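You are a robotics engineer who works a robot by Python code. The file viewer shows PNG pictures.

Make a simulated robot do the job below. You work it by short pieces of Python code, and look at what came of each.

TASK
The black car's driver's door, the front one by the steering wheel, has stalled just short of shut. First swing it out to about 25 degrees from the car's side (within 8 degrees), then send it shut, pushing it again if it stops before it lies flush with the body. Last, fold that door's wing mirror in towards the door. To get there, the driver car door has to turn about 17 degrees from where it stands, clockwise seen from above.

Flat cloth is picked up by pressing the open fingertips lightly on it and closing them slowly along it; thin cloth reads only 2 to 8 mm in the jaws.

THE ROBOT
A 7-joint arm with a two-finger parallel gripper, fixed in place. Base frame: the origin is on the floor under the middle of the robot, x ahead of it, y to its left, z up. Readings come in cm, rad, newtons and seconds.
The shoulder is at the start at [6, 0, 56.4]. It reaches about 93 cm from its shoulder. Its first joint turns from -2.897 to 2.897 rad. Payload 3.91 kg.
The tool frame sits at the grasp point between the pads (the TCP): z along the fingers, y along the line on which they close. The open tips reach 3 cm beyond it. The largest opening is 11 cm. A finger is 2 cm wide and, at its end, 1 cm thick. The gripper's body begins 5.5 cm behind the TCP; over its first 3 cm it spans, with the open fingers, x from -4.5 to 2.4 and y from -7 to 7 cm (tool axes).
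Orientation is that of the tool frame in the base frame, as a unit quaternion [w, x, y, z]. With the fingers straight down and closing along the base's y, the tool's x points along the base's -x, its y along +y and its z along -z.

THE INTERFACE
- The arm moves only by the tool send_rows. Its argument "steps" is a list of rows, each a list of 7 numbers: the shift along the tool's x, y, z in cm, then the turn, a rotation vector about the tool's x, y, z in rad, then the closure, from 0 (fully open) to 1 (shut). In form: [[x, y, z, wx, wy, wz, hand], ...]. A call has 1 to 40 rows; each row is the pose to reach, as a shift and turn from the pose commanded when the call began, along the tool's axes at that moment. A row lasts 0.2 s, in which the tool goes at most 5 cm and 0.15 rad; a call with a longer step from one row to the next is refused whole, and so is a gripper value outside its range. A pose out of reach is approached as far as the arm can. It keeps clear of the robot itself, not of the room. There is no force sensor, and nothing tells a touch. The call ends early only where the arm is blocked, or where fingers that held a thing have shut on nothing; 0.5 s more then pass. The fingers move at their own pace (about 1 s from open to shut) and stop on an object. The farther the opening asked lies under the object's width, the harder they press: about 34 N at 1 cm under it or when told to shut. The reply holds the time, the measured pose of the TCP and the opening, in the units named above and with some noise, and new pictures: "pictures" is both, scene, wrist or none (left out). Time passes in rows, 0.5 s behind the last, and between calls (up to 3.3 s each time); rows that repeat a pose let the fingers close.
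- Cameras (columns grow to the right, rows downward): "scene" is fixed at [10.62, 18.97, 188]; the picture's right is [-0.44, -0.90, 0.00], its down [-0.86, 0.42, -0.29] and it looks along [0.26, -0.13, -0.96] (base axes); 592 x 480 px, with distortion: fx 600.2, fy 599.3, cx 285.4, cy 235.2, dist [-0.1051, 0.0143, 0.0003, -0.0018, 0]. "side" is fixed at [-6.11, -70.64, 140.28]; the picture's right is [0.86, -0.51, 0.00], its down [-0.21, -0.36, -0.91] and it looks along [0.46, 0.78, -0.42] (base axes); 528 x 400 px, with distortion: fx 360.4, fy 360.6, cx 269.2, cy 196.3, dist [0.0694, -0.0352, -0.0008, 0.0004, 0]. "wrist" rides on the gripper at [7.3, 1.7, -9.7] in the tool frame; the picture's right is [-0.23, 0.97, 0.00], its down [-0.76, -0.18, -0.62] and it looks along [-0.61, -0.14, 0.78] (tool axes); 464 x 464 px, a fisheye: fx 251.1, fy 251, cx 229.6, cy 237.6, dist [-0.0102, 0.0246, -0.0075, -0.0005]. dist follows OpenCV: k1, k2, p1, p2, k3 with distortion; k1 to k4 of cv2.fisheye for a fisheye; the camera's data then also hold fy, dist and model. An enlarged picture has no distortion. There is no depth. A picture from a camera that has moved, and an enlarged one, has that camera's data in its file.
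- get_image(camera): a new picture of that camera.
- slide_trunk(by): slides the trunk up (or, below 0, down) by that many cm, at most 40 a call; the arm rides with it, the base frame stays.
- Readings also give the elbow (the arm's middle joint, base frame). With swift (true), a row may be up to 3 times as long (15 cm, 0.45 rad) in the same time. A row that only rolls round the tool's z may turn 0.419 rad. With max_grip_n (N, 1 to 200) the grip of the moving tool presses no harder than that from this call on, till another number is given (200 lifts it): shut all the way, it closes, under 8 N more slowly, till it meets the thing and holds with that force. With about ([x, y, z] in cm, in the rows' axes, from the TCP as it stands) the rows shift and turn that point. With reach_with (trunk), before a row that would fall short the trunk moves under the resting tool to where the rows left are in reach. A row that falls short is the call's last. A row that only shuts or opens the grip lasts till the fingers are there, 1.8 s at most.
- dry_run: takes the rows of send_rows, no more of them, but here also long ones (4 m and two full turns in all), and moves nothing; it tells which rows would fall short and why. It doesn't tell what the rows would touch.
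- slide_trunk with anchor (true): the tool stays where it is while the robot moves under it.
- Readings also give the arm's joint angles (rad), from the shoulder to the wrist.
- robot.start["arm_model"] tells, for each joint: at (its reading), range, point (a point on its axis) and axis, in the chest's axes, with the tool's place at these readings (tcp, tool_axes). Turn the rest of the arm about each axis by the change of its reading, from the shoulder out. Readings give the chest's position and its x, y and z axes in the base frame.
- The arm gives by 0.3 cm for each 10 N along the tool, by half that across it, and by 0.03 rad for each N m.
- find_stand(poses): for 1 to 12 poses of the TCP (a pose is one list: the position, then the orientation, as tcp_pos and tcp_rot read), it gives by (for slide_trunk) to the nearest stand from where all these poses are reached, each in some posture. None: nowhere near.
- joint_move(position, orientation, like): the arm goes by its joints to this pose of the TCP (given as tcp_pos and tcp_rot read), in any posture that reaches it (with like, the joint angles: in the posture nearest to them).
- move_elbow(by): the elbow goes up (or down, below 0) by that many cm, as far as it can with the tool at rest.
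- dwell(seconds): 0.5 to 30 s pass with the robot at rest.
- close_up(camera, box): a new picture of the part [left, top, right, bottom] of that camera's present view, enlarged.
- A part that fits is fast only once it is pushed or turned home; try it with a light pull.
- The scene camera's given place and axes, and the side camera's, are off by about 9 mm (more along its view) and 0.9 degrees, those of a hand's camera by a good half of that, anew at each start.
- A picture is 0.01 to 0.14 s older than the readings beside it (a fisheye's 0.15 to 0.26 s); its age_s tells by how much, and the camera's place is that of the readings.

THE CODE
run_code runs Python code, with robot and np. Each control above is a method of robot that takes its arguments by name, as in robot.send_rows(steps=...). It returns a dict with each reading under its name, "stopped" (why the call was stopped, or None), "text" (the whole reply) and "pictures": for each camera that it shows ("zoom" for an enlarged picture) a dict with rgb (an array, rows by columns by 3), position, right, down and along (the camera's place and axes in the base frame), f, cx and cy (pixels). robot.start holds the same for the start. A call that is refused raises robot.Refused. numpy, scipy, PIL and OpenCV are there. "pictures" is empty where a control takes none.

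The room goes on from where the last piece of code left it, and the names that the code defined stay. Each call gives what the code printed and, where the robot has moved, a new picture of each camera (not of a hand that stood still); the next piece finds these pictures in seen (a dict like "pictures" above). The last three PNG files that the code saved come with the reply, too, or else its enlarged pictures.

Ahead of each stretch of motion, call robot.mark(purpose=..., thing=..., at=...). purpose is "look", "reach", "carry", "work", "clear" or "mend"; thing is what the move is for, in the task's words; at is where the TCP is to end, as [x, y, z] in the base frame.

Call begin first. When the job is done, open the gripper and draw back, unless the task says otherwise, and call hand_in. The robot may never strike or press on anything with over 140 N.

Request:
begin()

```text
The code runs in /workdir/runs/start0.
clock: 0.0
tcp_pos: [44.25, -7.97, 83.13]
tcp_rot: [-0.001, 0.0, 1.0, 0.0]
grip_width: 10.99
joint angles: [0.145, 0.047, -0.068, 1.34, 0.003, 1.754, -0.211]
elbow: [11.6, -0.96, 93.51]
trunk travel left (down, up): [-11.9, 7.1]
chest position: [-0.02, 0.14, 56.34]
chest axes: [[1.0, 0.0, -0.0013], [0.0, 1.0, -0.0007], [0.0013, 0.0007, 1.0]]
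at 0 s; pictures: scene, wrist, side
```

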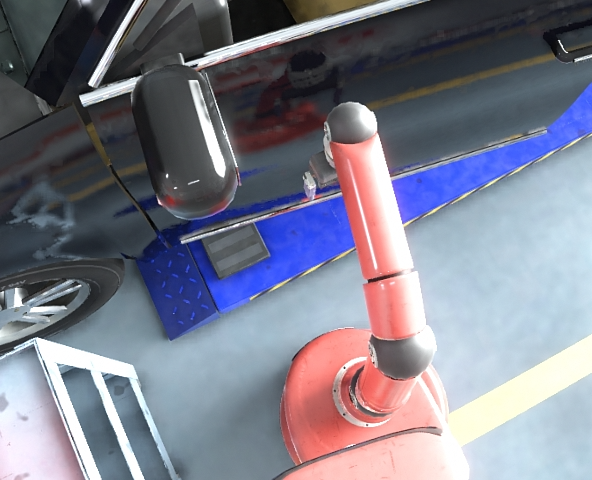

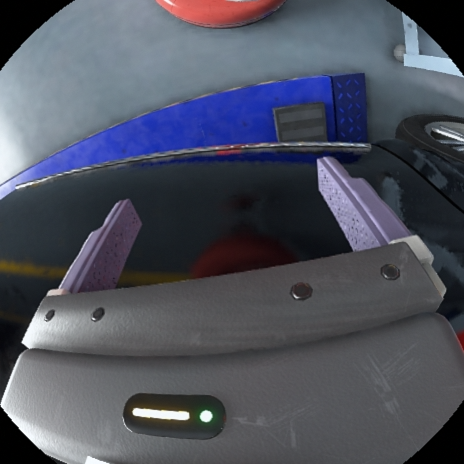

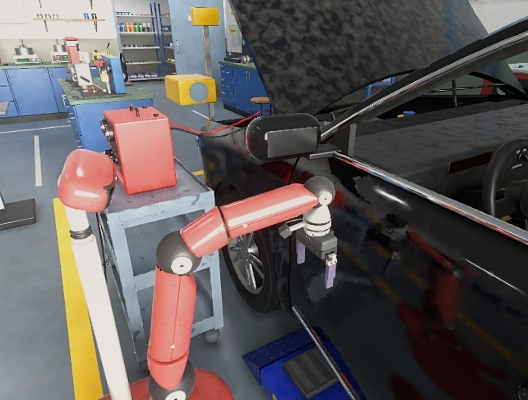

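```python
import json
print(robot.start.keys())
print(robot.start['arm_model'])
for k,v in robot.start['pictures'].items():
    print(k,{a:b for a,b in v.items() if a!='rgb'})
from PIL import Image
for k in ['scene','side']:
    im=Image.fromarray(robot.start['pictures'][k]['rgb'])
    im.resize((im.width*2,im.height*2),Image.LANCZOS).save(k+'_0.png')
```

```text
dict_keys(['stopped', 'text', 'clock', 'tcp_pos', 'tcp_rot', 'grip_width', 'joint angles', 'elbow', 'trunk travel left (down, up)', 'chest position', 'chest axes', 'pictures', 'arm_model'])
{'at': [0.14399, 0.0473, -0.06859, 1.34006, 0.00332, 1.75406, -0.21188], 'range': [[-2.86234, 2.86234], [-1.46608, 2.05949], [-2.56563, 2.56563], [0.03491, 2.56563], [-2.86234, 2.86234], [-2.00713, 2.00713], [-3.00197, 3.00197]], 'point': [[5.95, -0.03, -16.72], [5.93, -0.04, 0.03], [6.44, -0.13, 11.25], [11.35, -1.12, 37.25], [21.29, -3.26, 43.02], [43.88, -8.12, 47.33], [43.89, -8.12, 40.33]], 'axis': [[0.0013, 0.0007, -1.0], [0.1435, 0.9897, 0.0009], [0.0455, -0.0075, 0.9989], [0.2109, 0.9775, -0.0023], [0.961, -0.2069, 0.1835], [0.2103, 0.9776, 0.001], [0.0016, 0.0007, -1.0]], 'slides': [False, False, False, False, False, False, False], 'tcp': [43.91, -8.11, 26.84], 'tool_axes': [[-1.0, 0.0001, -0.0016], [0.0001, 1.0, 0.0007], [0.0016, 0.0007, -1.0]]}
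scene {'position': array([ 10.62,  18.97, 188.  ]), 'right': array([-0.4402, -0.8979,  0.    ]), 'down': array([-0.8601,  0.4217, -0.2871]), 'along': array([ 0.2578, -0.1264, -0.9579]), 'f': 600.2, 'cx': 285.4, 'cy': 235.2, 'fy': 599.3, 'dist': array([-0.1051,  0.0143,  0.0003, -0.0018,  0.    ]), 'model': 'radial', 'age_s': 0.026}
wrist {'position': array([36.85, -6.32, 92.87]), 'right': array([ 2.280e-01,  9.736e-01, -4.000e-04]), 'down': array([ 0.7619, -0.1782,  0.6227]), 'along': array([ 0.6062, -0.1422, -0.7824]), 'f': 251.1, 'cx': 229.6, 'cy': 237.6, 'fy': 251.0, 'dist': array([-0.0102,  0.0246, -0.0075, -0.0005]), 'model': 'fisheye', 'age_s': 0.174}
side {'position': array([ -6.11, -70.64, 140.28]), 'right': array([ 0.8601, -0.5101,  0.    ]), 'down': array([-0.2118, -0.3572, -0.9097]), 'along': array([ 0.464 ,  0.7824, -0.4153]), 'f': 360.4, 'cx': 269.2, 'cy': 196.3, 'fy': 360.6, 'dist': array([ 0.0694, -0.0352, -0.0008,  0.0004,  0.    ]), 'model': 'radial', 'age_s': 0.039}
at 0 s; pictures: scene_0.png, side_0.png
```

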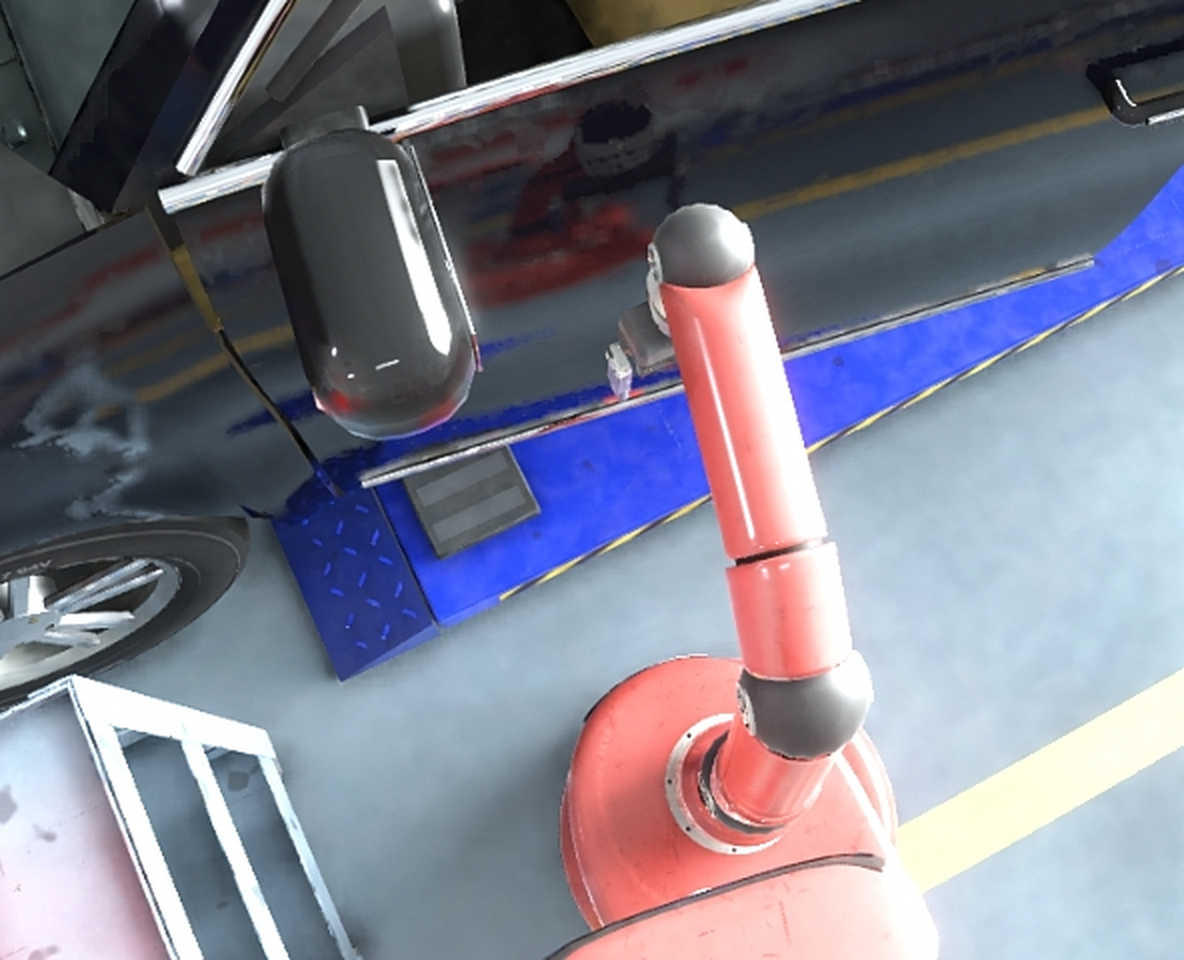

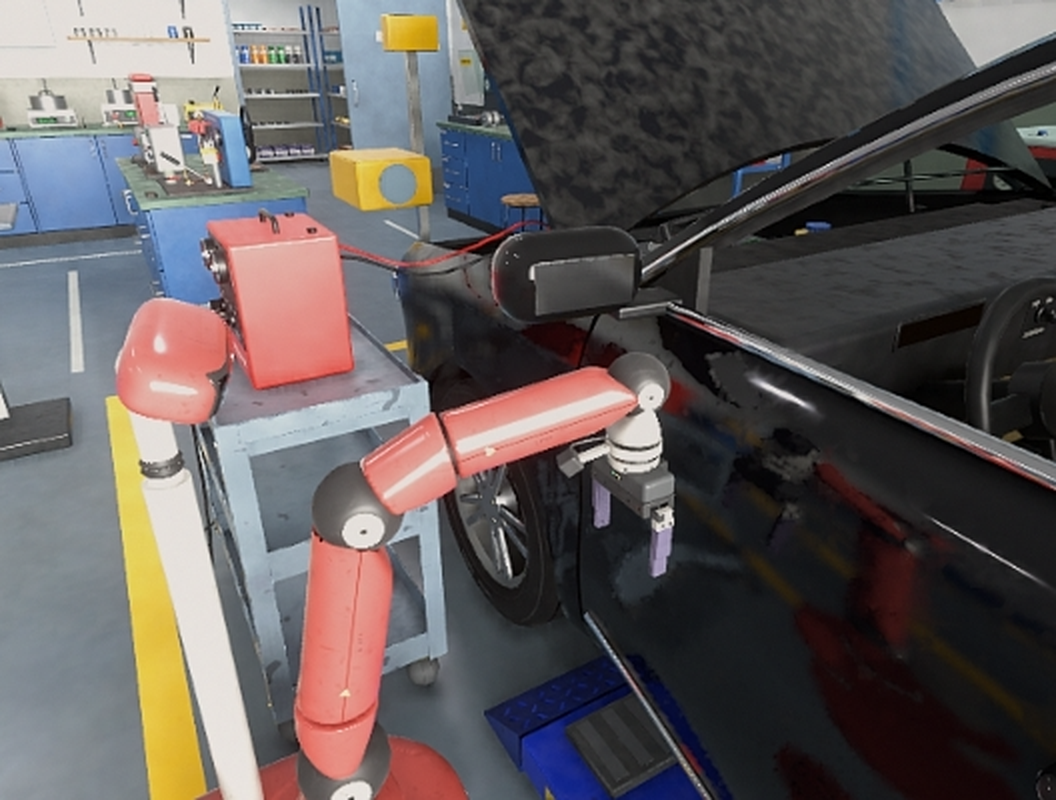

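```python
import cv2
Z={}
def cu(name,cam,box):
    r=robot.close_up(camera=cam,box=box)
    p=r['pictures']['zoom']
    Z[name]=p
    Image.fromarray(p['rgb']).save(name+'.png')
    print(name,p['rgb'].shape,{a:b for a,b in p.items() if a!='rgb'})
    return p
cu('sc_handle','scene',[492,0,592,100])
cu('sc_mirror','scene',[60,20,280,240])
cu('sd_mirror','side',[235,95,375,200])
```

```text
sc_handle (483, 592, 3) {'position': array([ 10.62,  18.97, 188.  ]), 'right': array([-0.4402, -0.8979,  0.    ]), 'down': array([-0.8601,  0.4217, -0.2871]), 'along': array([ 0.2578, -0.1264, -0.9579]), 'f': 2653.4, 'cx': -841.5, 'cy': 1093.3, 'age_s': 0.026}
sc_mirror (483, 592, 3) {'position': array([ 10.62,  18.97, 188.  ]), 'right': array([-0.4402, -0.8979,  0.    ]), 'down': array([-0.8601,  0.4217, -0.2871]), 'along': array([ 0.2578, -0.1264, -0.9579]), 'f': 1278.7, 'cx': 548.2, 'cy': 472.2, 'age_s': 0.026}
sd_mirror (399, 528, 3) {'position': array([ -6.11, -70.64, 140.28]), 'right': array([ 0.8601, -0.5101,  0.    ]), 'down': array([-0.2118, -0.3572, -0.9097]), 'along': array([ 0.464 ,  0.7824, -0.4153]), 'f': 1365.2, 'cx': 129.4, 'cy': 383.0, 'age_s': 0.039}
at 0 s; pictures: sc_handle.png, sc_mirror.png, sd_mirror.png
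```

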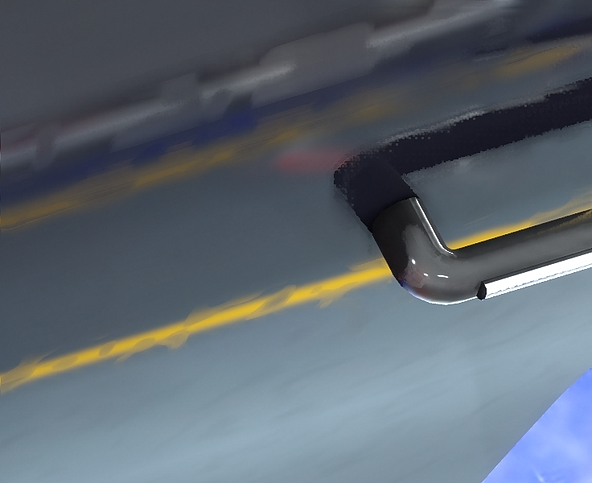

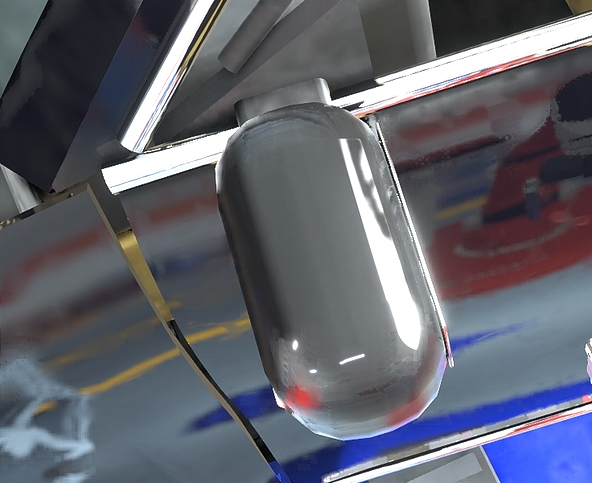

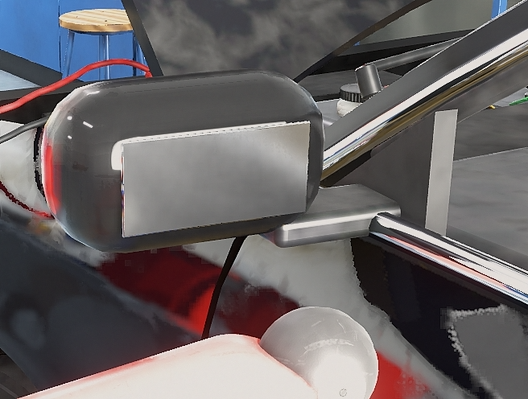

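```python
cu('sd_handle','side',[440,334,528,400])
cu('sd_sill','side',[320,100,528,260])
cu('sd_low','side',[230,260,416,400])
```

```text
sd_handle (399, 528, 3) {'position': array([ -6.11, -70.64, 140.28]), 'right': array([ 0.8601, -0.5101,  0.    ]), 'down': array([-0.2118, -0.3572, -0.9097]), 'along': array([ 0.464 ,  0.7824, -0.4153]), 'f': 2222.8, 'cx': -1024.1, 'cy': -825.7, 'age_s': 0.039}
sd_sill (399, 528, 3) {'position': array([ -6.11, -70.64, 140.28]), 'right': array([ 0.8601, -0.5101,  0.    ]), 'down': array([-0.2118, -0.3572, -0.9097]), 'along': array([ 0.464 ,  0.7824, -0.4153]), 'f': 904.8, 'cx': -115.9, 'cy': 239.9, 'age_s': 0.039}
sd_low (399, 528, 3) {'position': array([ -6.11, -70.64, 140.28]), 'right': array([ 0.8601, -0.5101,  0.    ]), 'down': array([-0.2118, -0.3572, -0.9097]), 'along': array([ 0.464 ,  0.7824, -0.4153]), 'f': 1033.7, 'cx': 112.0, 'cy': -177.7, 'age_s': 0.039}
at 0 s; pictures: sd_handle.png, sd_sill.png, sd_low.png
```

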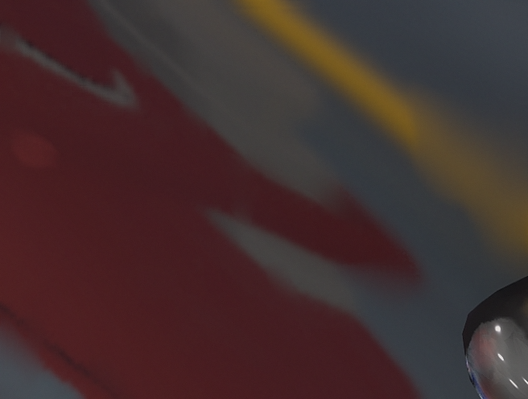

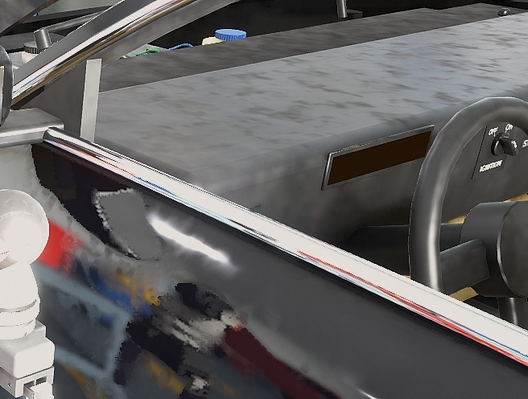

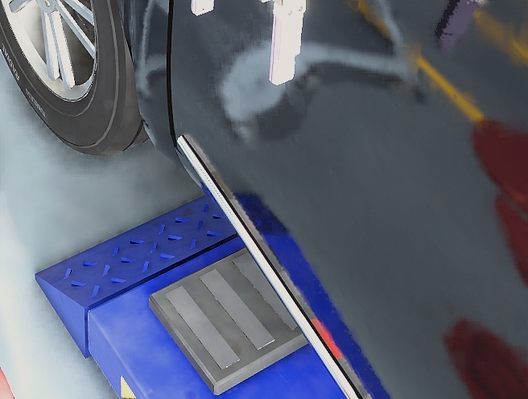

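```python
from scipy.spatial.transform import Rotation as Rot
np.set_printoptions(precision=3,suppress=True)
P0=robot.start['pictures']
def Kof(p): return np.array([[p['f'],0,p['cx']],[0,p.get('fy',p['f']),p['cy']],[0,0,1.]])
def Rc(p): return np.stack([p['right'],p['down'],p['along']],1)
def ray(p,uv):
    pt=np.array(uv,float).reshape(1,1,2)
    if p.get('model')=='fisheye':
        n=cv2.fisheye.undistortPoints(pt,Kof(p),np.array(p['dist']))[0,0]
    elif 'dist' in p:
        n=cv2.undistortPoints(pt,Kof(p),np.array(p['dist']))[0,0]
    else:
        n=np.array([(uv[0]-p['cx'])/p['f'],(uv[1]-p['cy'])/p['f']])
    d=Rc(p)@np.array([n[0],n[1],1.]); return np.array(p['position'],float),d/np.linalg.norm(d)
def proj(p,X):
    X=np.atleast_2d(np.array(X,float)); c=(X-p['position'])@Rc(p)
    if p.get('model')=='fisheye':
        r=np.hypot(c[:,0],c[:,1]); th=np.arctan2(r,c[:,2]); k=p['dist']
        td=th*(1+k[0]*th**2+k[1]*th**4+k[2]*th**6+k[3]*th**8)
        return np.stack([p['f']*td*c[:,0]/r+p['cx'],p['fy']*td*c[:,1]/r+p['cy']],1)
    return cv2.projectPoints(c.reshape(-1,1,3),np.zeros(3),np.zeros(3),Kof(p),np.array(p.get('dist',np.zeros(5)),float))[0][:,0]
def tri(*obs):
    A=np.zeros((3,3));b=np.zeros(3);rs=[]
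    for p,uv in obs:
        o,d=ray(p,uv);M=np.eye(3)-np.outer(d,d);A+=M;b+=M@o;rs.append((o,M))
    X=np.linalg.solve(A,b); return X,[round(float(np.linalg.norm(M@(X-o))),2) for o,M in rs]
def atz(p,uv,z):
    o,d=ray(p,uv); return o+d*(z-o[2])/d[2]
sc,sd,wr=P0['scene'],P0['side'],P0['wrist']
print('handle corner',tri((Z['sc_handle'],(432,275)),(Z['sd_handle'],(510,365))))
print('low trim front',tri((sc,(181,241)),(Z['sd_low'],(181,139)),(wr,(370,148))))
print('low trim rear',tri((sc,(546.5,130.5)),(wr,(17,187))))
print('mirror glass top outer',tri((Z['sc_mirror'],(451,364)),(Z['sd_mirror'],(122,141))))
print('mirror glass top inner',tri((Z['sc_mirror'],(374,116)),(Z['sd_mirror'],(309,121))))
print('mirror base inner rear top',tri((Z['sc_mirror'],(324,78)),(Z['sd_mirror'],(400,203))))
print('ramp corner',tri((sc,(171,340)),(Z['sd_low'],(35,274)),(wr,(365,73))))
print('pad corner',tri((sc,(219.5,279)),(Z['sd_low'],(149,296)),(wr,(324,102))))
print('pad corner2',tri((sc,(270,256)),(Z['sd_low'],(215,385)),(wr,(274,107))))
print(proj(sc,[44.25,-7.97,83.13]),proj(sd,[[44.25,-7.97-6,80.13],[44.25,-7.97+6,80.13]]))
for uv in [(250,299),(400,226),(591,134)]:
    print(atz(sc,uv,7))
for uv in [(450,413),(591,335)]:
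    print(atz(sc,uv,0))
```

```text
handle corner (array([ 45.351, -57.625,  91.107]), [0.02, 0.02])
low trim front (array([61.217, 24.337, 37.152]), [0.59, 0.47, 1.05])
low trim rear (array([ 46.638, -84.563,  31.828]), [1.08, 1.08])
mirror glass top outer (array([ 40.274,  11.096, 115.457]), [1.38, 1.38])
mirror glass top inner (array([ 56.53 ,   8.939, 115.812]), [0.08, 0.08])
mirror base inner rear top (array([ 66.509,   9.643, 107.595]), [0.35, 0.35])
ramp corner (array([44.709, 40.574,  4.962]), [0.56, 0.66, 1.01])
pad corner (array([52.639, 19.441, 16.161]), [0.66, 0.77, 1.31])
pad corner2 (array([52.383,  3.293, 16.043]), [0.72, 1.01, 1.65])
[[335.346 181.105]] [[325.553 289.433]
 [298.541 265.443]]
[45.796 13.761  7.   ]
[ 46.044 -38.967   7.   ]
[  45.722 -115.306    7.   ]
[-11.906 -26.036   0.   ]
[-12.181 -79.389  -0.   ]
at 0 s; pictures: none, as the robot has not moved
```

```python
cu('sc_edge1','scene',[50,70,160,170])
cu('sc_edge2','scene',[100,160,210,260])
cu('sd_edge','side',[250,215,370,320])
```

```text
sc_edge1 (483, 592, 3) {'position': array([ 10.62,  18.97, 188.  ]), 'right': array([-0.44 , -0.898,  0.   ]), 'down': array([-0.86 ,  0.422, -0.287]), 'along': array([ 0.258, -0.126, -0.958]), 'f': 2790.8, 'cx': 1148.4, 'cy': 787.8, 'age_s': 0.026}
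sc_edge2 (483, 592, 3) {'position': array([ 10.62,  18.97, 188.  ]), 'right': array([-0.44 , -0.898,  0.   ]), 'down': array([-0.86 ,  0.422, -0.287]), 'along': array([ 0.258, -0.126, -0.958]), 'f': 2863.6, 'cx': 922.9, 'cy': 363.1, 'age_s': 0.026}
sd_edge (399, 528, 3) {'position': array([ -6.11, -70.64, 140.28]), 'right': array([ 0.86, -0.51,  0.  ]), 'down': array([-0.212, -0.357, -0.91 ]), 'along': array([ 0.464,  0.782, -0.415]), 'f': 1381.7, 'cx': 108.6, 'cy': -71.6, 'age_s': 0.039}
at 0 s; pictures: sc_edge1.png, sc_edge2.png, sd_edge.png
```

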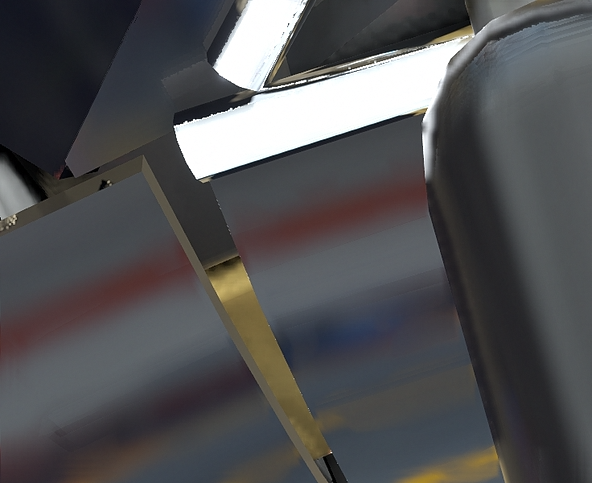

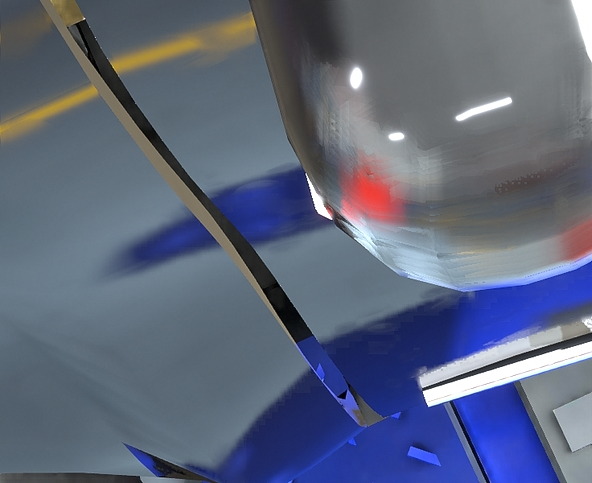

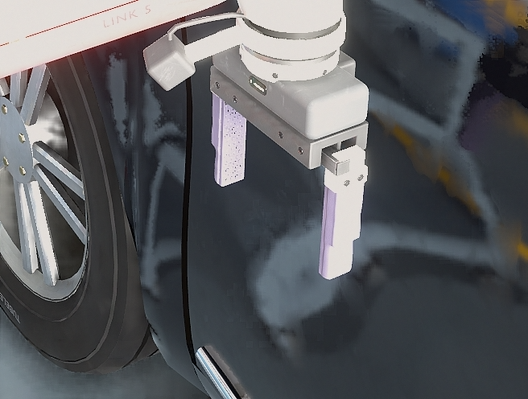

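```python
def aty(p,uv,y):
    o,d=ray(p,uv); return o+d*(y-o[1])/d[1]
def atx(p,uv,x):
    o,d=ray(p,uv); return o+d*(x-o[0])/d[0]
for uv in [(190,90),(186,130),(184,200),(185,260),(189,310),(194,355)]:
    print('side gap',aty(Z['sd_edge'],uv,28))
for uv in [(241,237),(222,280),(211,310),(205,340)]:
    print('side gap up',aty(Z['sd_mirror'],uv,28))
print(atz(Z['sc_edge1'],(210,180),104),atz(Z['sc_edge1'],(145,156),104),atz(Z['sc_edge1'],(185,150),106))
for uv in [(85,30),(140,120),(200,190),(260,265),(310,345),(360,405)]:
    print(atx(Z['sc_edge2'],uv,62))
# sill trim
for z in [104,106,108]:
    print(z,[atz(sc,uv,z) for uv in [(82,100),(240,49),(400,2)]],[atz(sd,uv,z) for uv in [(337,154),(430,196),(527,238)]])
AM=robot.start['arm_model']
q_at=np.array(AM['at']);PT=np.array(AM['point']);AX=np.array(AM['axis']);AX/=np.linalg.norm(AX,axis=1)[:,None]
RNG=np.array(AM['range'])
def fk(q,chest=(-0.02,0.14,56.34)):
    R=np.eye(3);t=np.zeros(3);pts=[]
    for i in range(7):
        pts.append(R@PT[i]+t)
        Ri=Rot.from_rotvec(AX[i]*(q[i]-q_at[i])).as_matrix()
        t=t+R@(PT[i]-Ri@PT[i]);R=R@Ri
    c=np.array(chest)
    return R@np.array(AM['tcp'])+t+c,R@np.array(AM['tool_axes']).T,np.array(pts)+c
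print(fk(robot.start['joint angles']))
```

```text
side gap [61.897 28.    67.859]
side gap [61.544 28.    63.242]
side gap [61.534 28.    54.645]
side gap [61.876 28.    46.782]
side gap [62.592 28.    39.758]
side gap [63.455 28.    33.081]
side gap up [ 64.423  28.    100.007]
side gap up [62.428 28.    96.143]
side gap up [61.278 28.    93.371]
side gap up [60.685 28.    90.452]
[ 66.265  26.82  104.   ] [ 68.08   28.468 104.   ] [ 66.34   26.982 106.   ]
[62.    28.184 90.392]
[62.    28.455 81.687]
[62.    28.098 73.191]
[62.    27.817 62.831]
[62.    28.042 50.573]
[62.    27.685 38.992]
104 [array([ 67.748,  27.064, 104.   ]), array([ 64.979,   0.541, 104.   ]), array([ 61.761, -27.769, 104.   ])] [array([ 70.199,  14.895, 104.   ]), array([ 67.649, -21.832, 104.   ]), array([ 66.666, -43.575, 104.   ])]
106 [array([ 66.388,  26.871, 106.   ]), array([ 63.685,   0.98 , 106.   ]), array([ 60.543, -26.656, 106.   ])] [array([ 65.992,  10.179, 106.   ]), array([ 63.583, -24.522, 106.   ]), array([ 62.654, -45.067, 106.   ])]
108 [array([ 65.028,  26.678, 108.   ]), array([ 62.391,   1.419, 108.   ]), array([ 59.326, -25.543, 108.   ])] [array([ 61.785,   5.464, 108.   ]), array([ 59.517, -27.213, 108.   ]), array([ 58.642, -46.559, 108.   ])]
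(array([43.879, -7.992, 83.194]), array([[-1.   ,  0.001,  0.002],
       [ 0.001,  1.   ,  0.   ],
       [-0.002,  0.   , -1.   ]]), array([[  5.93 ,   0.11 ,  39.62 ],
       [  5.91 ,   0.1  ,  56.37 ],
       [  6.417,   0.01 ,  67.59 ],
       [ 11.318,  -0.982,  93.592],
       [ 21.255,  -3.126,  99.365],
       [ 43.842,  -7.995, 103.684],
       [ 43.854,  -7.998,  96.684]]))
at 0 s; pictures: none, as the robot has not moved
```

```python
def q2R(q): return Rot.from_quat([q[1],q[2],q[3],q[0]]).as_matrix()
def R2q(R):
    q=Rot.from_matrix(R).as_quat(); return [float(q[3]),float(q[0]),float(q[1]),float(q[2])]
def Rside(phi,up=1,pitch=0):
    a=np.radians(phi);b=np.radians(pitch)
    z=np.array([np.cos(a)*np.cos(b),-np.sin(a)*np.cos(b),-np.sin(b)]);x=up*np.array([np.sin(a),np.cos(a),0]);y=np.cross(z,x)
    return np.stack([x,y,z],1)
cmd={'p':np.array(robot.start['tcp_pos'],float),'R':q2R(robot.start['tcp_rot'])}
def rows(path):
    out=[]
    for p,R,h in path:
        d=cmd['R'].T@(np.array(p)-cmd['p']);w=Rot.from_matrix(cmd['R'].T@R).as_rotvec()
        out.append([float(v) for v in list(d)+list(w)+[h]])
    return out
def ease(n,ramp=0.25):
    t=(np.arange(n)+0.5)/n;v=np.minimum(1,np.minimum(t,1-t)/ramp);s=np.cumsum(v);return s/s[-1]
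def slerp(R0,R1,s): return R0@Rot.from_rotvec(s*Rot.from_matrix(R0.T@R1).as_rotvec()).as_matrix()
def line(p0,R0,p1,R1,h0,h1,n,ramp=0.25):
    return [(np.array(p0)*(1-s)+np.array(p1)*s,slerp(R0,R1,s),h0+(h1-h0)*s) for s in ease(n,ramp)]
def Rz(deg): return Rot.from_euler('z',deg,degrees=True).as_matrix()
H=np.array([63.5,26.5,0])
G=np.array([44.3,-65,91.1])
for up in [1,-1]:
  for phi in [8,14,20]:
    R=Rside(phi,up);g=G-1.2*R[:,2];pre=g-9*R[:,2]
    path=line(cmd['p'],cmd['R'],pre,R,0,0.4,20)+[(g,R,0.4)]+[(H+Rz(-a)@(g-H),Rz(-a)@R,1) for a in (4,8,12,17)]
    path.append((path[-1][0]-7*path[-1][1][:,2],path[-1][1],0.4))
    r=robot.dry_run(steps=rows(path));print(up,phi,r['text'])
print(r.keys())
for z in (33,35,37): print(atz(sc,(181,241),z),atz(sc,(546.5,130.5),z))
```

```text
1 8 would fall short: row 21 (row 21: the arm is stretched; short by 1.5 cm and 0.0 rad; another posture of the arm reaches the last pose; with reach_with the robot looks for a place from which the rows are in reach)
1 14 every row is in reach
1 20 every row is in reach
-1 8 would fall short: row 21, 26 (row 21: the arm is stretched; short by 1.5 cm and 0.0 rad; another posture of the arm reaches the last pose; with reach_with the robot looks for a place from which the rows are in reach)
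-1 14 would fall short: row 26 (row 26: joint 6, 7 at its end (1 is at the shoulder); short by 0.7 cm and 0.0 rad; another posture of the arm reaches the last pose; with reach_with the robot looks for a place from which the rows are in reach)
-1 20 every row is in reach
dict_keys(['stopped', 'text', 'every row is in reach', 'pictures'])
[63.251 24.491 33.   ] [ 47.449 -84.169  33.   ]
[62.572 24.42  35.   ] [ 46.973 -82.838  35.   ]
[61.893 24.349 37.   ] [ 46.498 -81.508  37.   ]
at 0 s; pictures: scene, wrist, side
```

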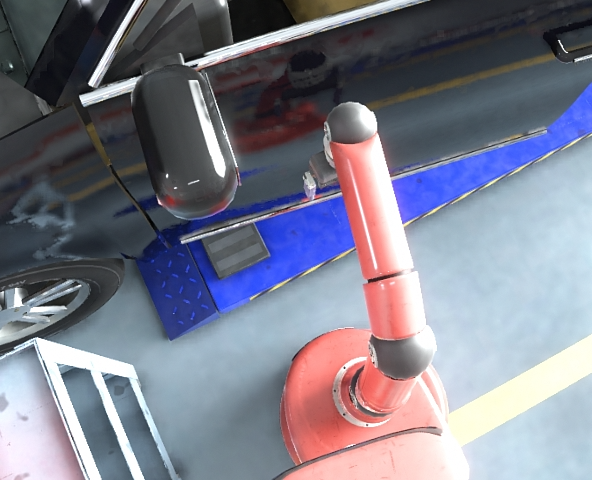

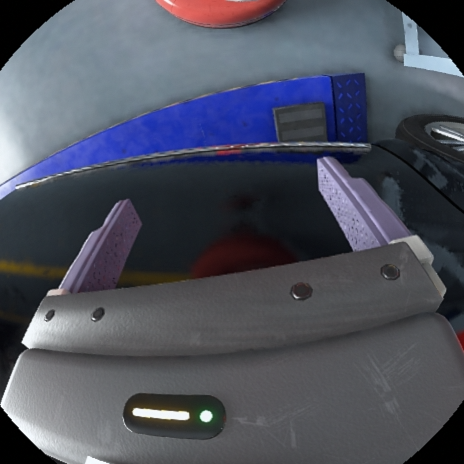

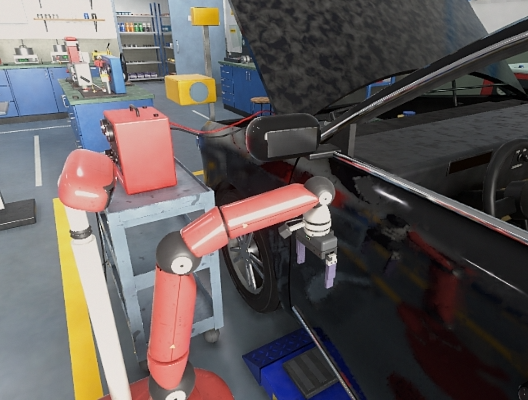

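```python
def go(path,**kw):
    r=robot.send_rows(steps=rows(path),**kw)
    if r['stopped'] is None and 'short' not in r['text']:
        cmd['p'],cmd['R']=np.array(path[-1][0],float),path[-1][1]
    else:
        cmd['p'],cmd['R']=np.array(r['tcp_pos'],float),q2R(r['tcp_rot'])
    cmd['h']=path[-1][2]
    print(r['text']);print('cmd',cmd['p'],'err',np.array(r['tcp_pos'])-cmd['p'],Rot.from_matrix(cmd['R'].T@q2R(r['tcp_rot'])).as_rotvec())
    return r
G=np.array([44.35,-64.5,91.1])
R=Rside(20);g=G-1.2*R[:,2];pre=g-9*R[:,2]
robot.mark(purpose='reach',thing="driver's door handle",at=g.tolist())
r=go(line(cmd['p'],cmd['R'],pre,R,0,0.35,22,0.2))
```

```text
clock: 5.5
tcp_pos: [34.56, -61.18, 91.08]
tcp_rot: [0.579, 0.58, 0.406, 0.405]
grip_width: 7.1
joint angles: [1.086, 0.504, -0.536, 1.129, 1.82, 1.213, -0.003]
elbow: [13.99, -19.3, 87.59]
joints allow a turn about the tool's z of: [2.967, -2.967]
trunk travel left (down, up): [-11.9, 7.1]
chest position: [-0.12, -0.06, 56.45]
chest axes: [[1.0, 0.0, -0.0005], [0.0, 1.0, 0.0019], [0.0005, -0.0019, 1.0]]
cmd [ 34.765 -61.011  91.1  ] err [-0.205 -0.169 -0.02 ] [ 0.002 -0.001 -0.   ]
at 5 s; pictures: scene, wrist, side
```

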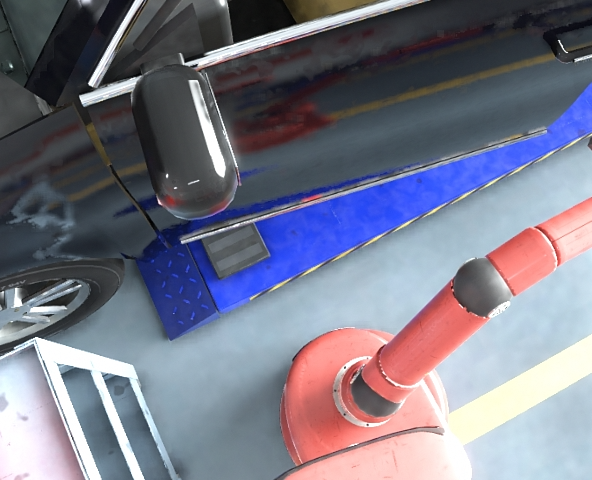

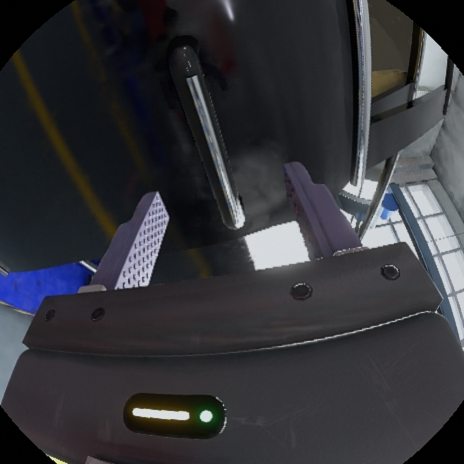

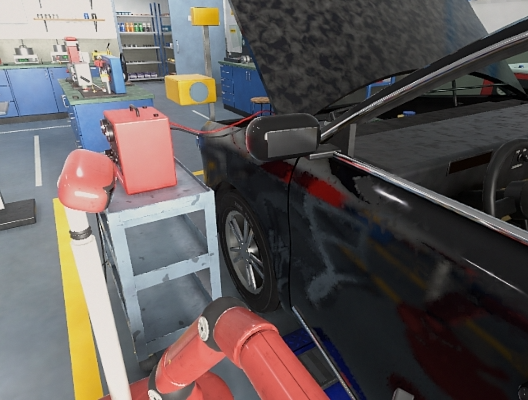

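```python
P1=dict(seen)
cu('w_handle','wrist',[130,20,330,250])
cu('w_handle2','wrist',[145,25,235,115])
cu('sd_hand','side',[380,340,528,400])
print({a:b for a,b in P1['wrist'].items() if a!='rgb'})
```

```text
w_handle (464, 464, 3) {'position': array([ 27.89, -51.03,  92.92]), 'right': array([-0.076, -0.215,  0.974]), 'down': array([-0.848, -0.5  , -0.177]), 'along': array([ 0.525, -0.839, -0.144]), 'f': 350.9, 'cx': 230.9, 'cy': 445.3, 'age_s': 0.173}
w_handle2 (464, 464, 3) {'position': array([ 27.89, -51.03,  92.92]), 'right': array([-0.076, -0.215,  0.974]), 'down': array([-0.848, -0.5  , -0.177]), 'along': array([ 0.525, -0.839, -0.144]), 'f': 704.9, 'cx': 388.5, 'cy': 838.8, 'age_s': 0.173}
sd_hand (399, 528, 3) {'position': array([ -6.11, -70.64, 140.28]), 'right': array([ 0.86, -0.51,  0.  ]), 'down': array([-0.212, -0.357, -0.91 ]), 'along': array([ 0.464,  0.782, -0.415]), 'f': 1333.2, 'cx': -401.3, 'cy': -347.9, 'age_s': 0.037}
{'position': array([ 27.89, -51.03,  92.92]), 'right': array([-0.076, -0.215,  0.974]), 'down': array([-0.848, -0.5  , -0.177]), 'along': array([ 0.525, -0.839, -0.144]), 'f': 251.1, 'cx': 229.6, 'cy': 237.6, 'fy': 251.0, 'dist': array([-0.01 ,  0.025, -0.007, -0.001]), 'model': 'fisheye', 'age_s': 0.173}
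at 5 s; pictures: w_handle.png, w_handle2.png, sd_hand.png
```

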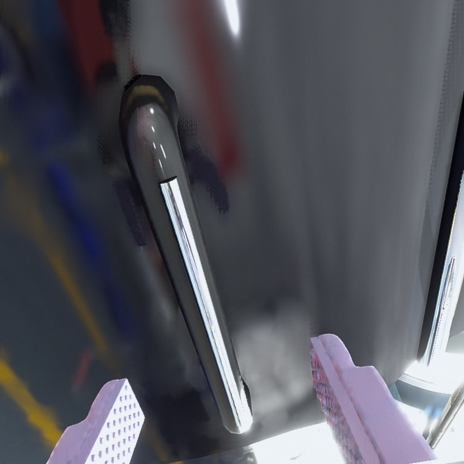

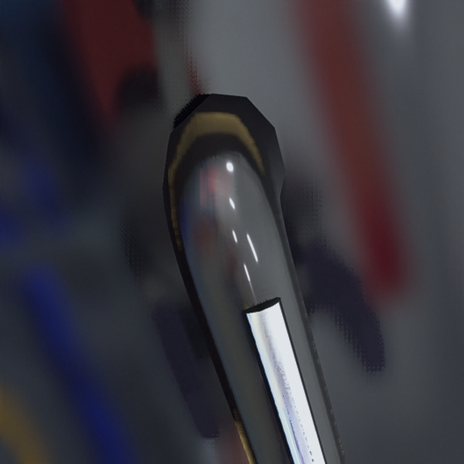

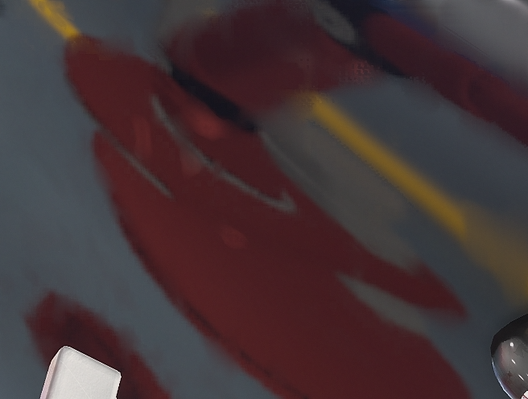

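```python
w=P1['wrist']
print('chrome end',tri((Z['w_handle2'],(263,309)),(Z['sc_handle'],(485,291))))
print('standoff base',tri((Z['w_handle2'],(226,146)),(Z['sc_handle'],(394,214))))
print('corner',tri((Z['w_handle2'],(224,215)),(Z['sc_handle'],(432,275)),(Z['sd_handle'],(510,365))))
print('corner w+sd',tri((Z['w_handle2'],(224,215)),(Z['sd_handle'],(510,365))))
print('corner w+sc',tri((Z['w_handle2'],(224,215)),(Z['sc_handle'],(432,275))))
p=np.array(r['tcp_pos']);Rm=q2R(r['tcp_rot'])
for s in (1,-1):
    print(proj(Z['w_handle'],[p+Rm@np.array([x,s*3.55,3]) for x in (1,0,-1)]))
def atplane(p,uv,X,n):
    o,d=ray(p,uv); return o+d*((np.array(X)-o)@n)/(d@n)
n8=Rside(8.3)[:,2]
X,_=tri((Z['w_handle2'],(263,309)),(Z['sc_handle'],(485,291)))
for uv in [(168,181),(200,290),(238,422),(240,432)]:
    print(atplane(Z['w_handle'],uv,X,n8))
print(proj(Z['sd_hand'],w['position']),proj(sc,w['position']),proj(Z['sd_edge'],wr['position']))
print(proj(Z['sd_edge'],[[44.25,-7.97-6,80.13],[44.25,-7.97+6,80.13]]))
print('elbow',proj(sc,r['elbow']),proj(sc,robot.start['elbow']),proj(sc,[44.2,-8,103.65]))
```

```text
chrome end (array([ 43.761, -57.773,  91.063]), [1.16, 1.16])
standoff base (array([ 48.517, -56.537,  90.749]), [1.28, 1.28])
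corner (array([ 45.825, -57.053,  90.426]), [1.29, 0.97, 0.43])
corner w+sd (array([ 47.54 , -56.713,  89.381]), [0.48, 0.48])
corner w+sc (array([ 45.435, -56.636,  90.631]), [1.09, 1.09])
[[311.651 353.8  ]
 [313.852 376.637]
 [315.87  397.588]]
[[138.999 390.809]
 [147.993 410.628]
 [156.291 428.916]]
[ 43.904 -56.795  90.399]
[ 43.264 -61.18   90.352]
[ 41.89  -70.595  90.199]
[ 41.74  -71.629  90.122]
[[103.77  410.151]] [[592.318 140.441]] [[172.2    98.217]]
[[323.374 283.339]
 [220.762 192.67 ]]
elbow [[476.474 292.069]] [[396.784 349.165]] [[346.048 132.186]]
at 5 s; pictures: none, as the robot has not moved
```

```python
cu('w_fing','wrist',[110,140,350,300])
cu('sc_elbow','scene',[430,230,550,330])
def crop(p,box,s,name):
    im=Image.fromarray(p['rgb']).crop(box);im.resize((im.width*s,im.height*s),Image.BICUBIC).save(name)
crop(sc,(295,90,395,210),7,'c1.png')
for s in (1,-1):
    print(proj(Z['w_fing'],[p+Rm@np.array([x,s*3.55,3]) for x in (1,0,-1)]))
```

```text
w_fing (464, 464, 3) {'position': array([ 27.89, -51.03,  92.92]), 'right': array([-0.076, -0.215,  0.974]), 'down': array([-0.848, -0.5  , -0.177]), 'along': array([ 0.525, -0.839, -0.144]), 'f': 422.0, 'cx': 230.8, 'cy': 267.9, 'age_s': 0.173}
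sc_elbow (483, 592, 3) {'position': array([ 10.62,  18.97, 188.  ]), 'right': array([-0.44 , -0.898,  0.   ]), 'down': array([-0.86 ,  0.422, -0.287]), 'along': array([ 0.258, -0.126, -0.958]), 'f': 2819.5, 'cx': -684.2, 'cy': 25.2, 'age_s': 0.024}
[[327.913 157.86 ]
 [330.56  185.324]
 [332.987 210.52 ]]
[[120.278 202.368]
 [131.094 226.203]
 [141.074 248.196]]
at 5 s; pictures: w_fing.png, sc_elbow.png, c1.png
```

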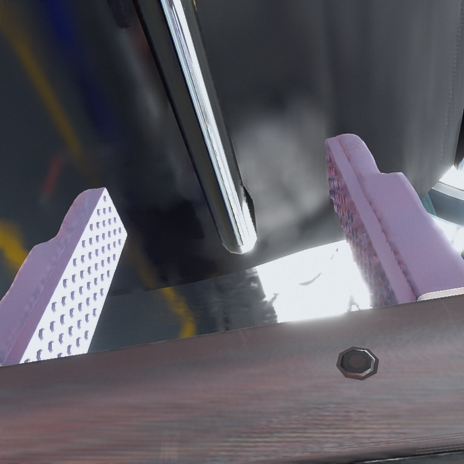

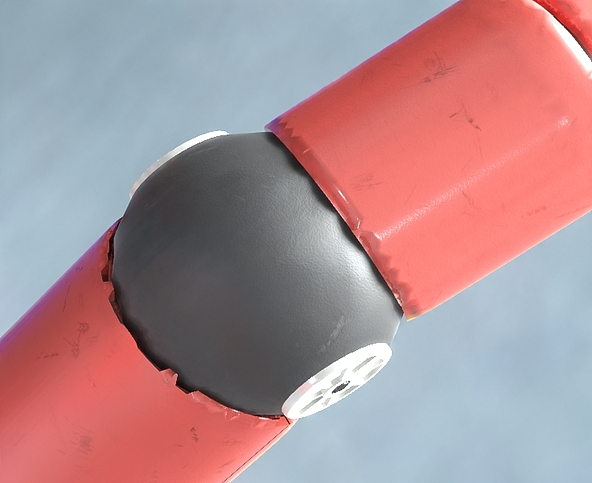

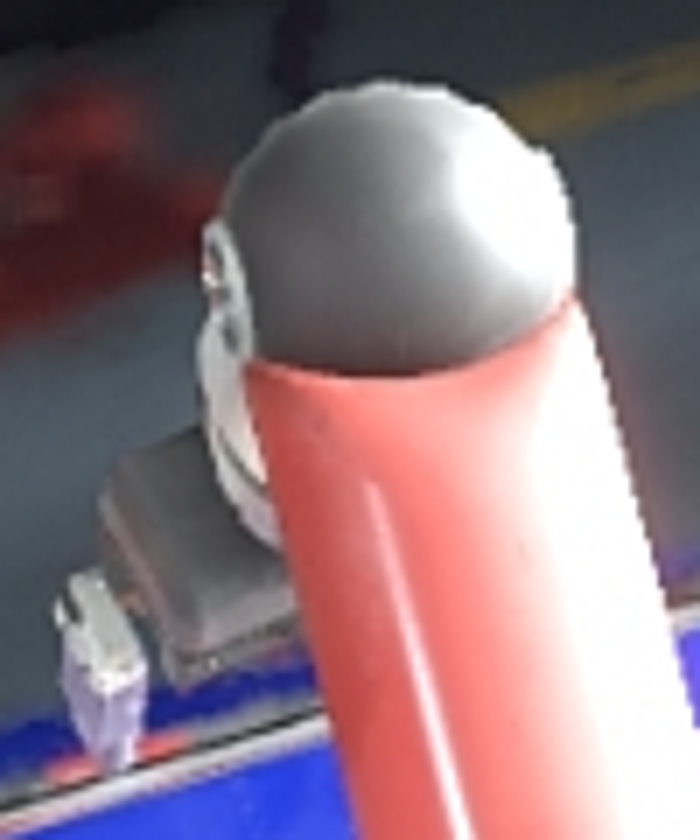

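```python
from scipy.optimize import least_squares
def corr(p,e):
    q=dict(p);Rm_=Rc(p);q['position']=np.array(p['position'])+Rm_@e[:3]
    Rn=Rm_@Rot.from_rotvec(e[3:]).as_matrix();q['right'],q['down'],q['along']=Rn.T;return q
p1=np.array(r['tcp_pos']);R1=q2R(r['tcp_rot']);p0=np.array([44.15,-7.97,83.13]);R0=q2R(robot.start['tcp_rot'])
known=[('sc',sc,(295+395/7-.5,90+265/7-.5),[44.1,-8,103.65],.3),
 ('sc',Z['sc_elbow'],(256,276),[13.99,-19.3,87.59],.3),
 ('sc',sc,(295+115/7-.5,90+768/7-.5),p0+R0@[0,6.3,3],.4),
 ('sd',Z['sd_mirror'],(320,364),[44.1,-8,103.65],.3),
 ('sd',Z['sd_edge'],(338,276),p0+R0@[0,-6.5,3],.25),
 ('sd',Z['sd_edge'],(232,183),p0+R0@[0,5.5,3],.25),
 ('w',Z['w_fing'],(105,187),p1+R1@[1,-3.55,3],.12),('w',Z['w_fing'],(128,235),p1+R1@[-1,-3.55,3],.12),
 ('w',Z['w_fing'],(325,139),p1+R1@[1,3.55,3],.12),('w',Z['w_fing'],(330,196),p1+R1@[-1,3.55,3],.12)]
shared={'chrome':[('w',Z['w_handle2'],(263,309)),('sc',Z['sc_handle'],(485,291))],
 'standoff':[('w',Z['w_handle2'],(226,146)),('sc',Z['sc_handle'],(394,214))],
 'corner':[('w',Z['w_handle2'],(224,215)),('sc',Z['sc_handle'],(432,275)),('sd',Z['sd_handle'],(510,365))],
 'lowtrim':[('sc',sc,(181,241)),('sd',Z['sd_low'],(181,139)),('w',wr,(370,148))],
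 'lowtrimrear':[('sc',sc,(546.5,130.5)),('w',wr,(17,187))],
 'ramp':[('sc',sc,(171,340)),('sd',Z['sd_low'],(35,274)),('w',wr,(365,73))],
 'pad':[('sc',sc,(219.5,279)),('sd',Z['sd_low'],(149,296)),('w',wr,(324,102))],
 'pad2':[('sc',sc,(270,256)),('sd',Z['sd_low'],(215,385)),('w',wr,(274,107))],
 'glass_in':[('sc',Z['sc_mirror'],(374,116)),('sd',Z['sd_mirror'],(309,121))]}
def solve():
    names=list(shared);idx={'sc':0,'sd':1,'w':2}
    X0=np.concatenate([np.zeros(18)]+[tri(*[(p_,uv) for c,p_,uv in shared[n]])[0] for n in names])
    sig=np.concatenate([[.5,.5,.8]+[.009]*3]*2+[[.3,.3,.45]+[.005]*3])
    def res(x):
        e=x[:18].reshape(3,6);out=[x[:18]/sig]
        def one(c,p_,uv,X,s):
            o,d=ray(corr(p_,e[idx[c]]),uv);v=np.array(X)-o
            if s is None: s=0.1+np.linalg.norm(v)*1.0/p_['f']
            return (v-d*(v@d))/s
        for c,p_,uv,X,s in known: out.append(one(c,p_,uv,X,s))
        for i,n in enumerate(names):
            for c,p_,uv in shared[n]: out.append(one(c,p_,uv,x[18+3*i:21+3*i],None))
        return np.concatenate(out)
    s=least_squares(res,X0,loss='soft_l1')
    print('cost',s.cost);e=s.x[:18].reshape(3,6);print(e)
    for i,n in enumerate(names): print(n,s.x[18+3*i:21+3*i])
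    return dict(sc=e[0],sd=e[1],w=e[2]),{n:s.x[18+3*i:21+3*i] for i,n in enumerate(names)}
E,PTS=solve()
for uv in [(168,181),(200,290),(238,422),(240,432)]:
    print(atplane(corr(Z['w_handle'],E['w']),uv,PTS['chrome'],n8))
scc=corr(sc,E['sc'])
for uv in [(250,299),(400,226),(591,134)]: print(atz(scc,uv,7))
for z in (35,): print(atz(scc,(181,241),z),atz(scc,(546.5,130.5),z))
for uv in [(85,30),(200,190),(310,345)]: print(atx(corr(Z['sc_edge2'],E['sc']),uv,61))
for uv in [(190,90),(184,200),(189,310)]: print('side gap',aty(corr(Z['sd_edge'],E['sd']),uv,29))
for uv in [(241,237),(222,280),(211,310),(205,340)]: print('side gap up',aty(corr(Z['sd_mirror'],E['sd']),uv,29))
```

```text
cost 10.577222528152639
[[-0.206  0.164  0.664 -0.007 -0.005 -0.001]
 [-0.106  0.199  1.585 -0.009 -0.003  0.004]
 [ 0.259  0.285  0.8   -0.007  0.001 -0.002]]
chrome [ 43.402 -57.585  90.571]
standoff [ 48.331 -56.501  90.129]
corner [ 45.2   -56.612  90.033]
lowtrim [61.954 25.821 34.336]
lowtrimrear [ 46.674 -81.384  33.611]
ramp [45.324 42.857  0.29 ]
pad [53.444 21.005 12.316]
pad2 [53.219  4.38  12.501]
glass_in [ 56.671   9.717 114.171]
[ 43.406 -57.555  90.555]
[ 42.789 -61.786  90.512]
[ 41.455 -70.926  90.371]
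[ 41.308 -71.933  90.297]
[45.044 15.314  7.   ]
[ 45.356 -37.047   7.   ]
[  45.13  -112.481    7.   ]
[61.783 25.765 35.   ] [ 46.386 -80.487  35.   ]
[61.    29.036 90.927]
[61.    29.083 73.811]
[61.    29.203 51.236]
side gap [61.753 29.    65.838]
side gap [61.312 29.    52.559]
side gap [62.284 29.    37.565]
side gap up [64.462 29.    98.053]
side gap up [62.448 29.    94.201]
side gap up [61.284 29.    91.435]
side gap up [60.674 29.    88.515]
at 5 s; pictures: none, as the robot has not moved
```

```python
G=np.array([43.8,-64.3,90.35]);H=np.array([61.5,28,0])
R=Rside(20);g=G-1.0*R[:,2]
path=line(cmd['p'],cmd['R'],g,R,0.35,0.45,7,0.3)+[(g,R,1.0)]
print(robot.dry_run(steps=rows(path))['text'])
robot.mark(purpose='reach',thing="driver's door handle",at=g.tolist())
r=go(path)
```

```text
every row is in reach
clock: 7.8
tcp_pos: [42.88, -64.25, 90.04]
tcp_rot: [0.577, 0.58, 0.406, 0.406]
grip_width: 2.17
joint angles: [1.054, 0.675, -0.496, 0.86, 1.824, 1.082, 0.105]
elbow: [17.38, -23.46, 83.33]
joints allow a turn about the tool's z of: [2.793, -3.142]
trunk travel left (down, up): [-11.9, 7.1]
chest position: [-0.07, -0.09, 56.44]
chest axes: [[1.0, 0.0001, -0.0014], [-0.0001, 1.0, 0.0025], [0.0014, -0.0025, 1.0]]
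cmd [ 42.86  -63.958  90.35 ] err [ 0.02  -0.292 -0.31 ] [0.003 0.002 0.002]
at 8 s; pictures: scene, wrist, side
```

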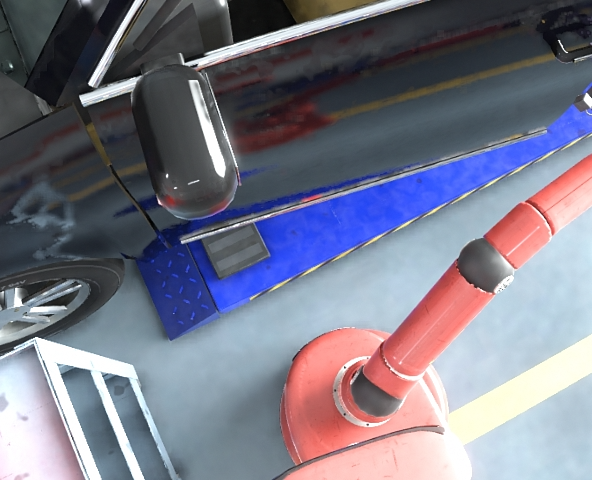

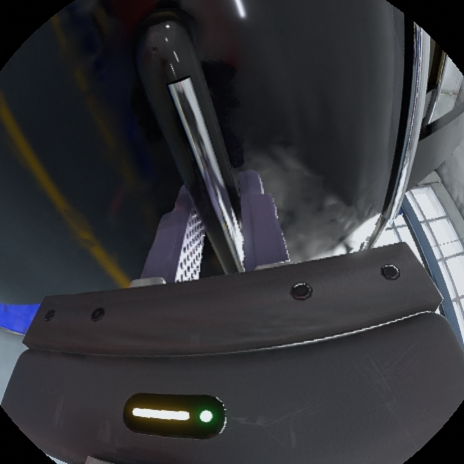

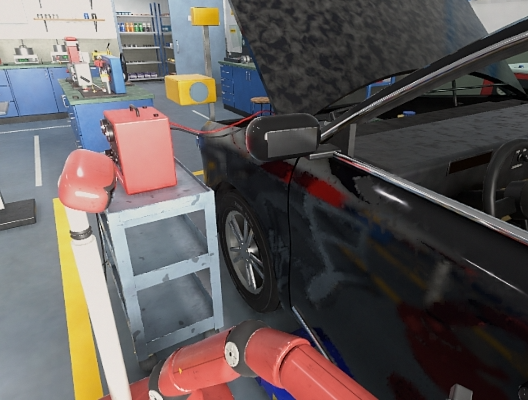

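```python
P2=dict(seen)
g=cmd['p'].copy();R=cmd['R'].copy()
path=[(H+Rz(-17*s)@(g-H)+np.array([0,0,-0.15*min(1,5*s)]),Rz(-17*s)@R,1.0) for s in ease(16,0.3)]
print(robot.dry_run(steps=rows(path))['text'])
robot.mark(purpose='work',thing="driver's door",at=path[-1][0].tolist())
r=go(path)
```

```text
every row is in reach
clock: 11.4
tcp_pos: [15.72, -54.97, 89.97]
tcp_rot: [0.637, 0.636, 0.307, 0.309]
grip_width: 2.17
joint angles: [1.112, 0.131, -0.674, 1.663, 1.747, 1.136, -0.218]
elbow: [7.83, -8.15, 93.06]
joints allow a turn about the tool's z of: [3.142, -2.793]
trunk travel left (down, up): [-11.9, 7.1]
chest position: [-0.15, -0.3, 56.41]
chest axes: [[1.0, 0.0, 0.0018], [0.0, 1.0, 0.005], [-0.0018, -0.005, 1.0]]
cmd [ 16.789 -54.49   90.2  ] err [-1.069 -0.48  -0.23 ] [-0.003 -0.024  0.002]
at 11 s; pictures: scene, wrist, side
```

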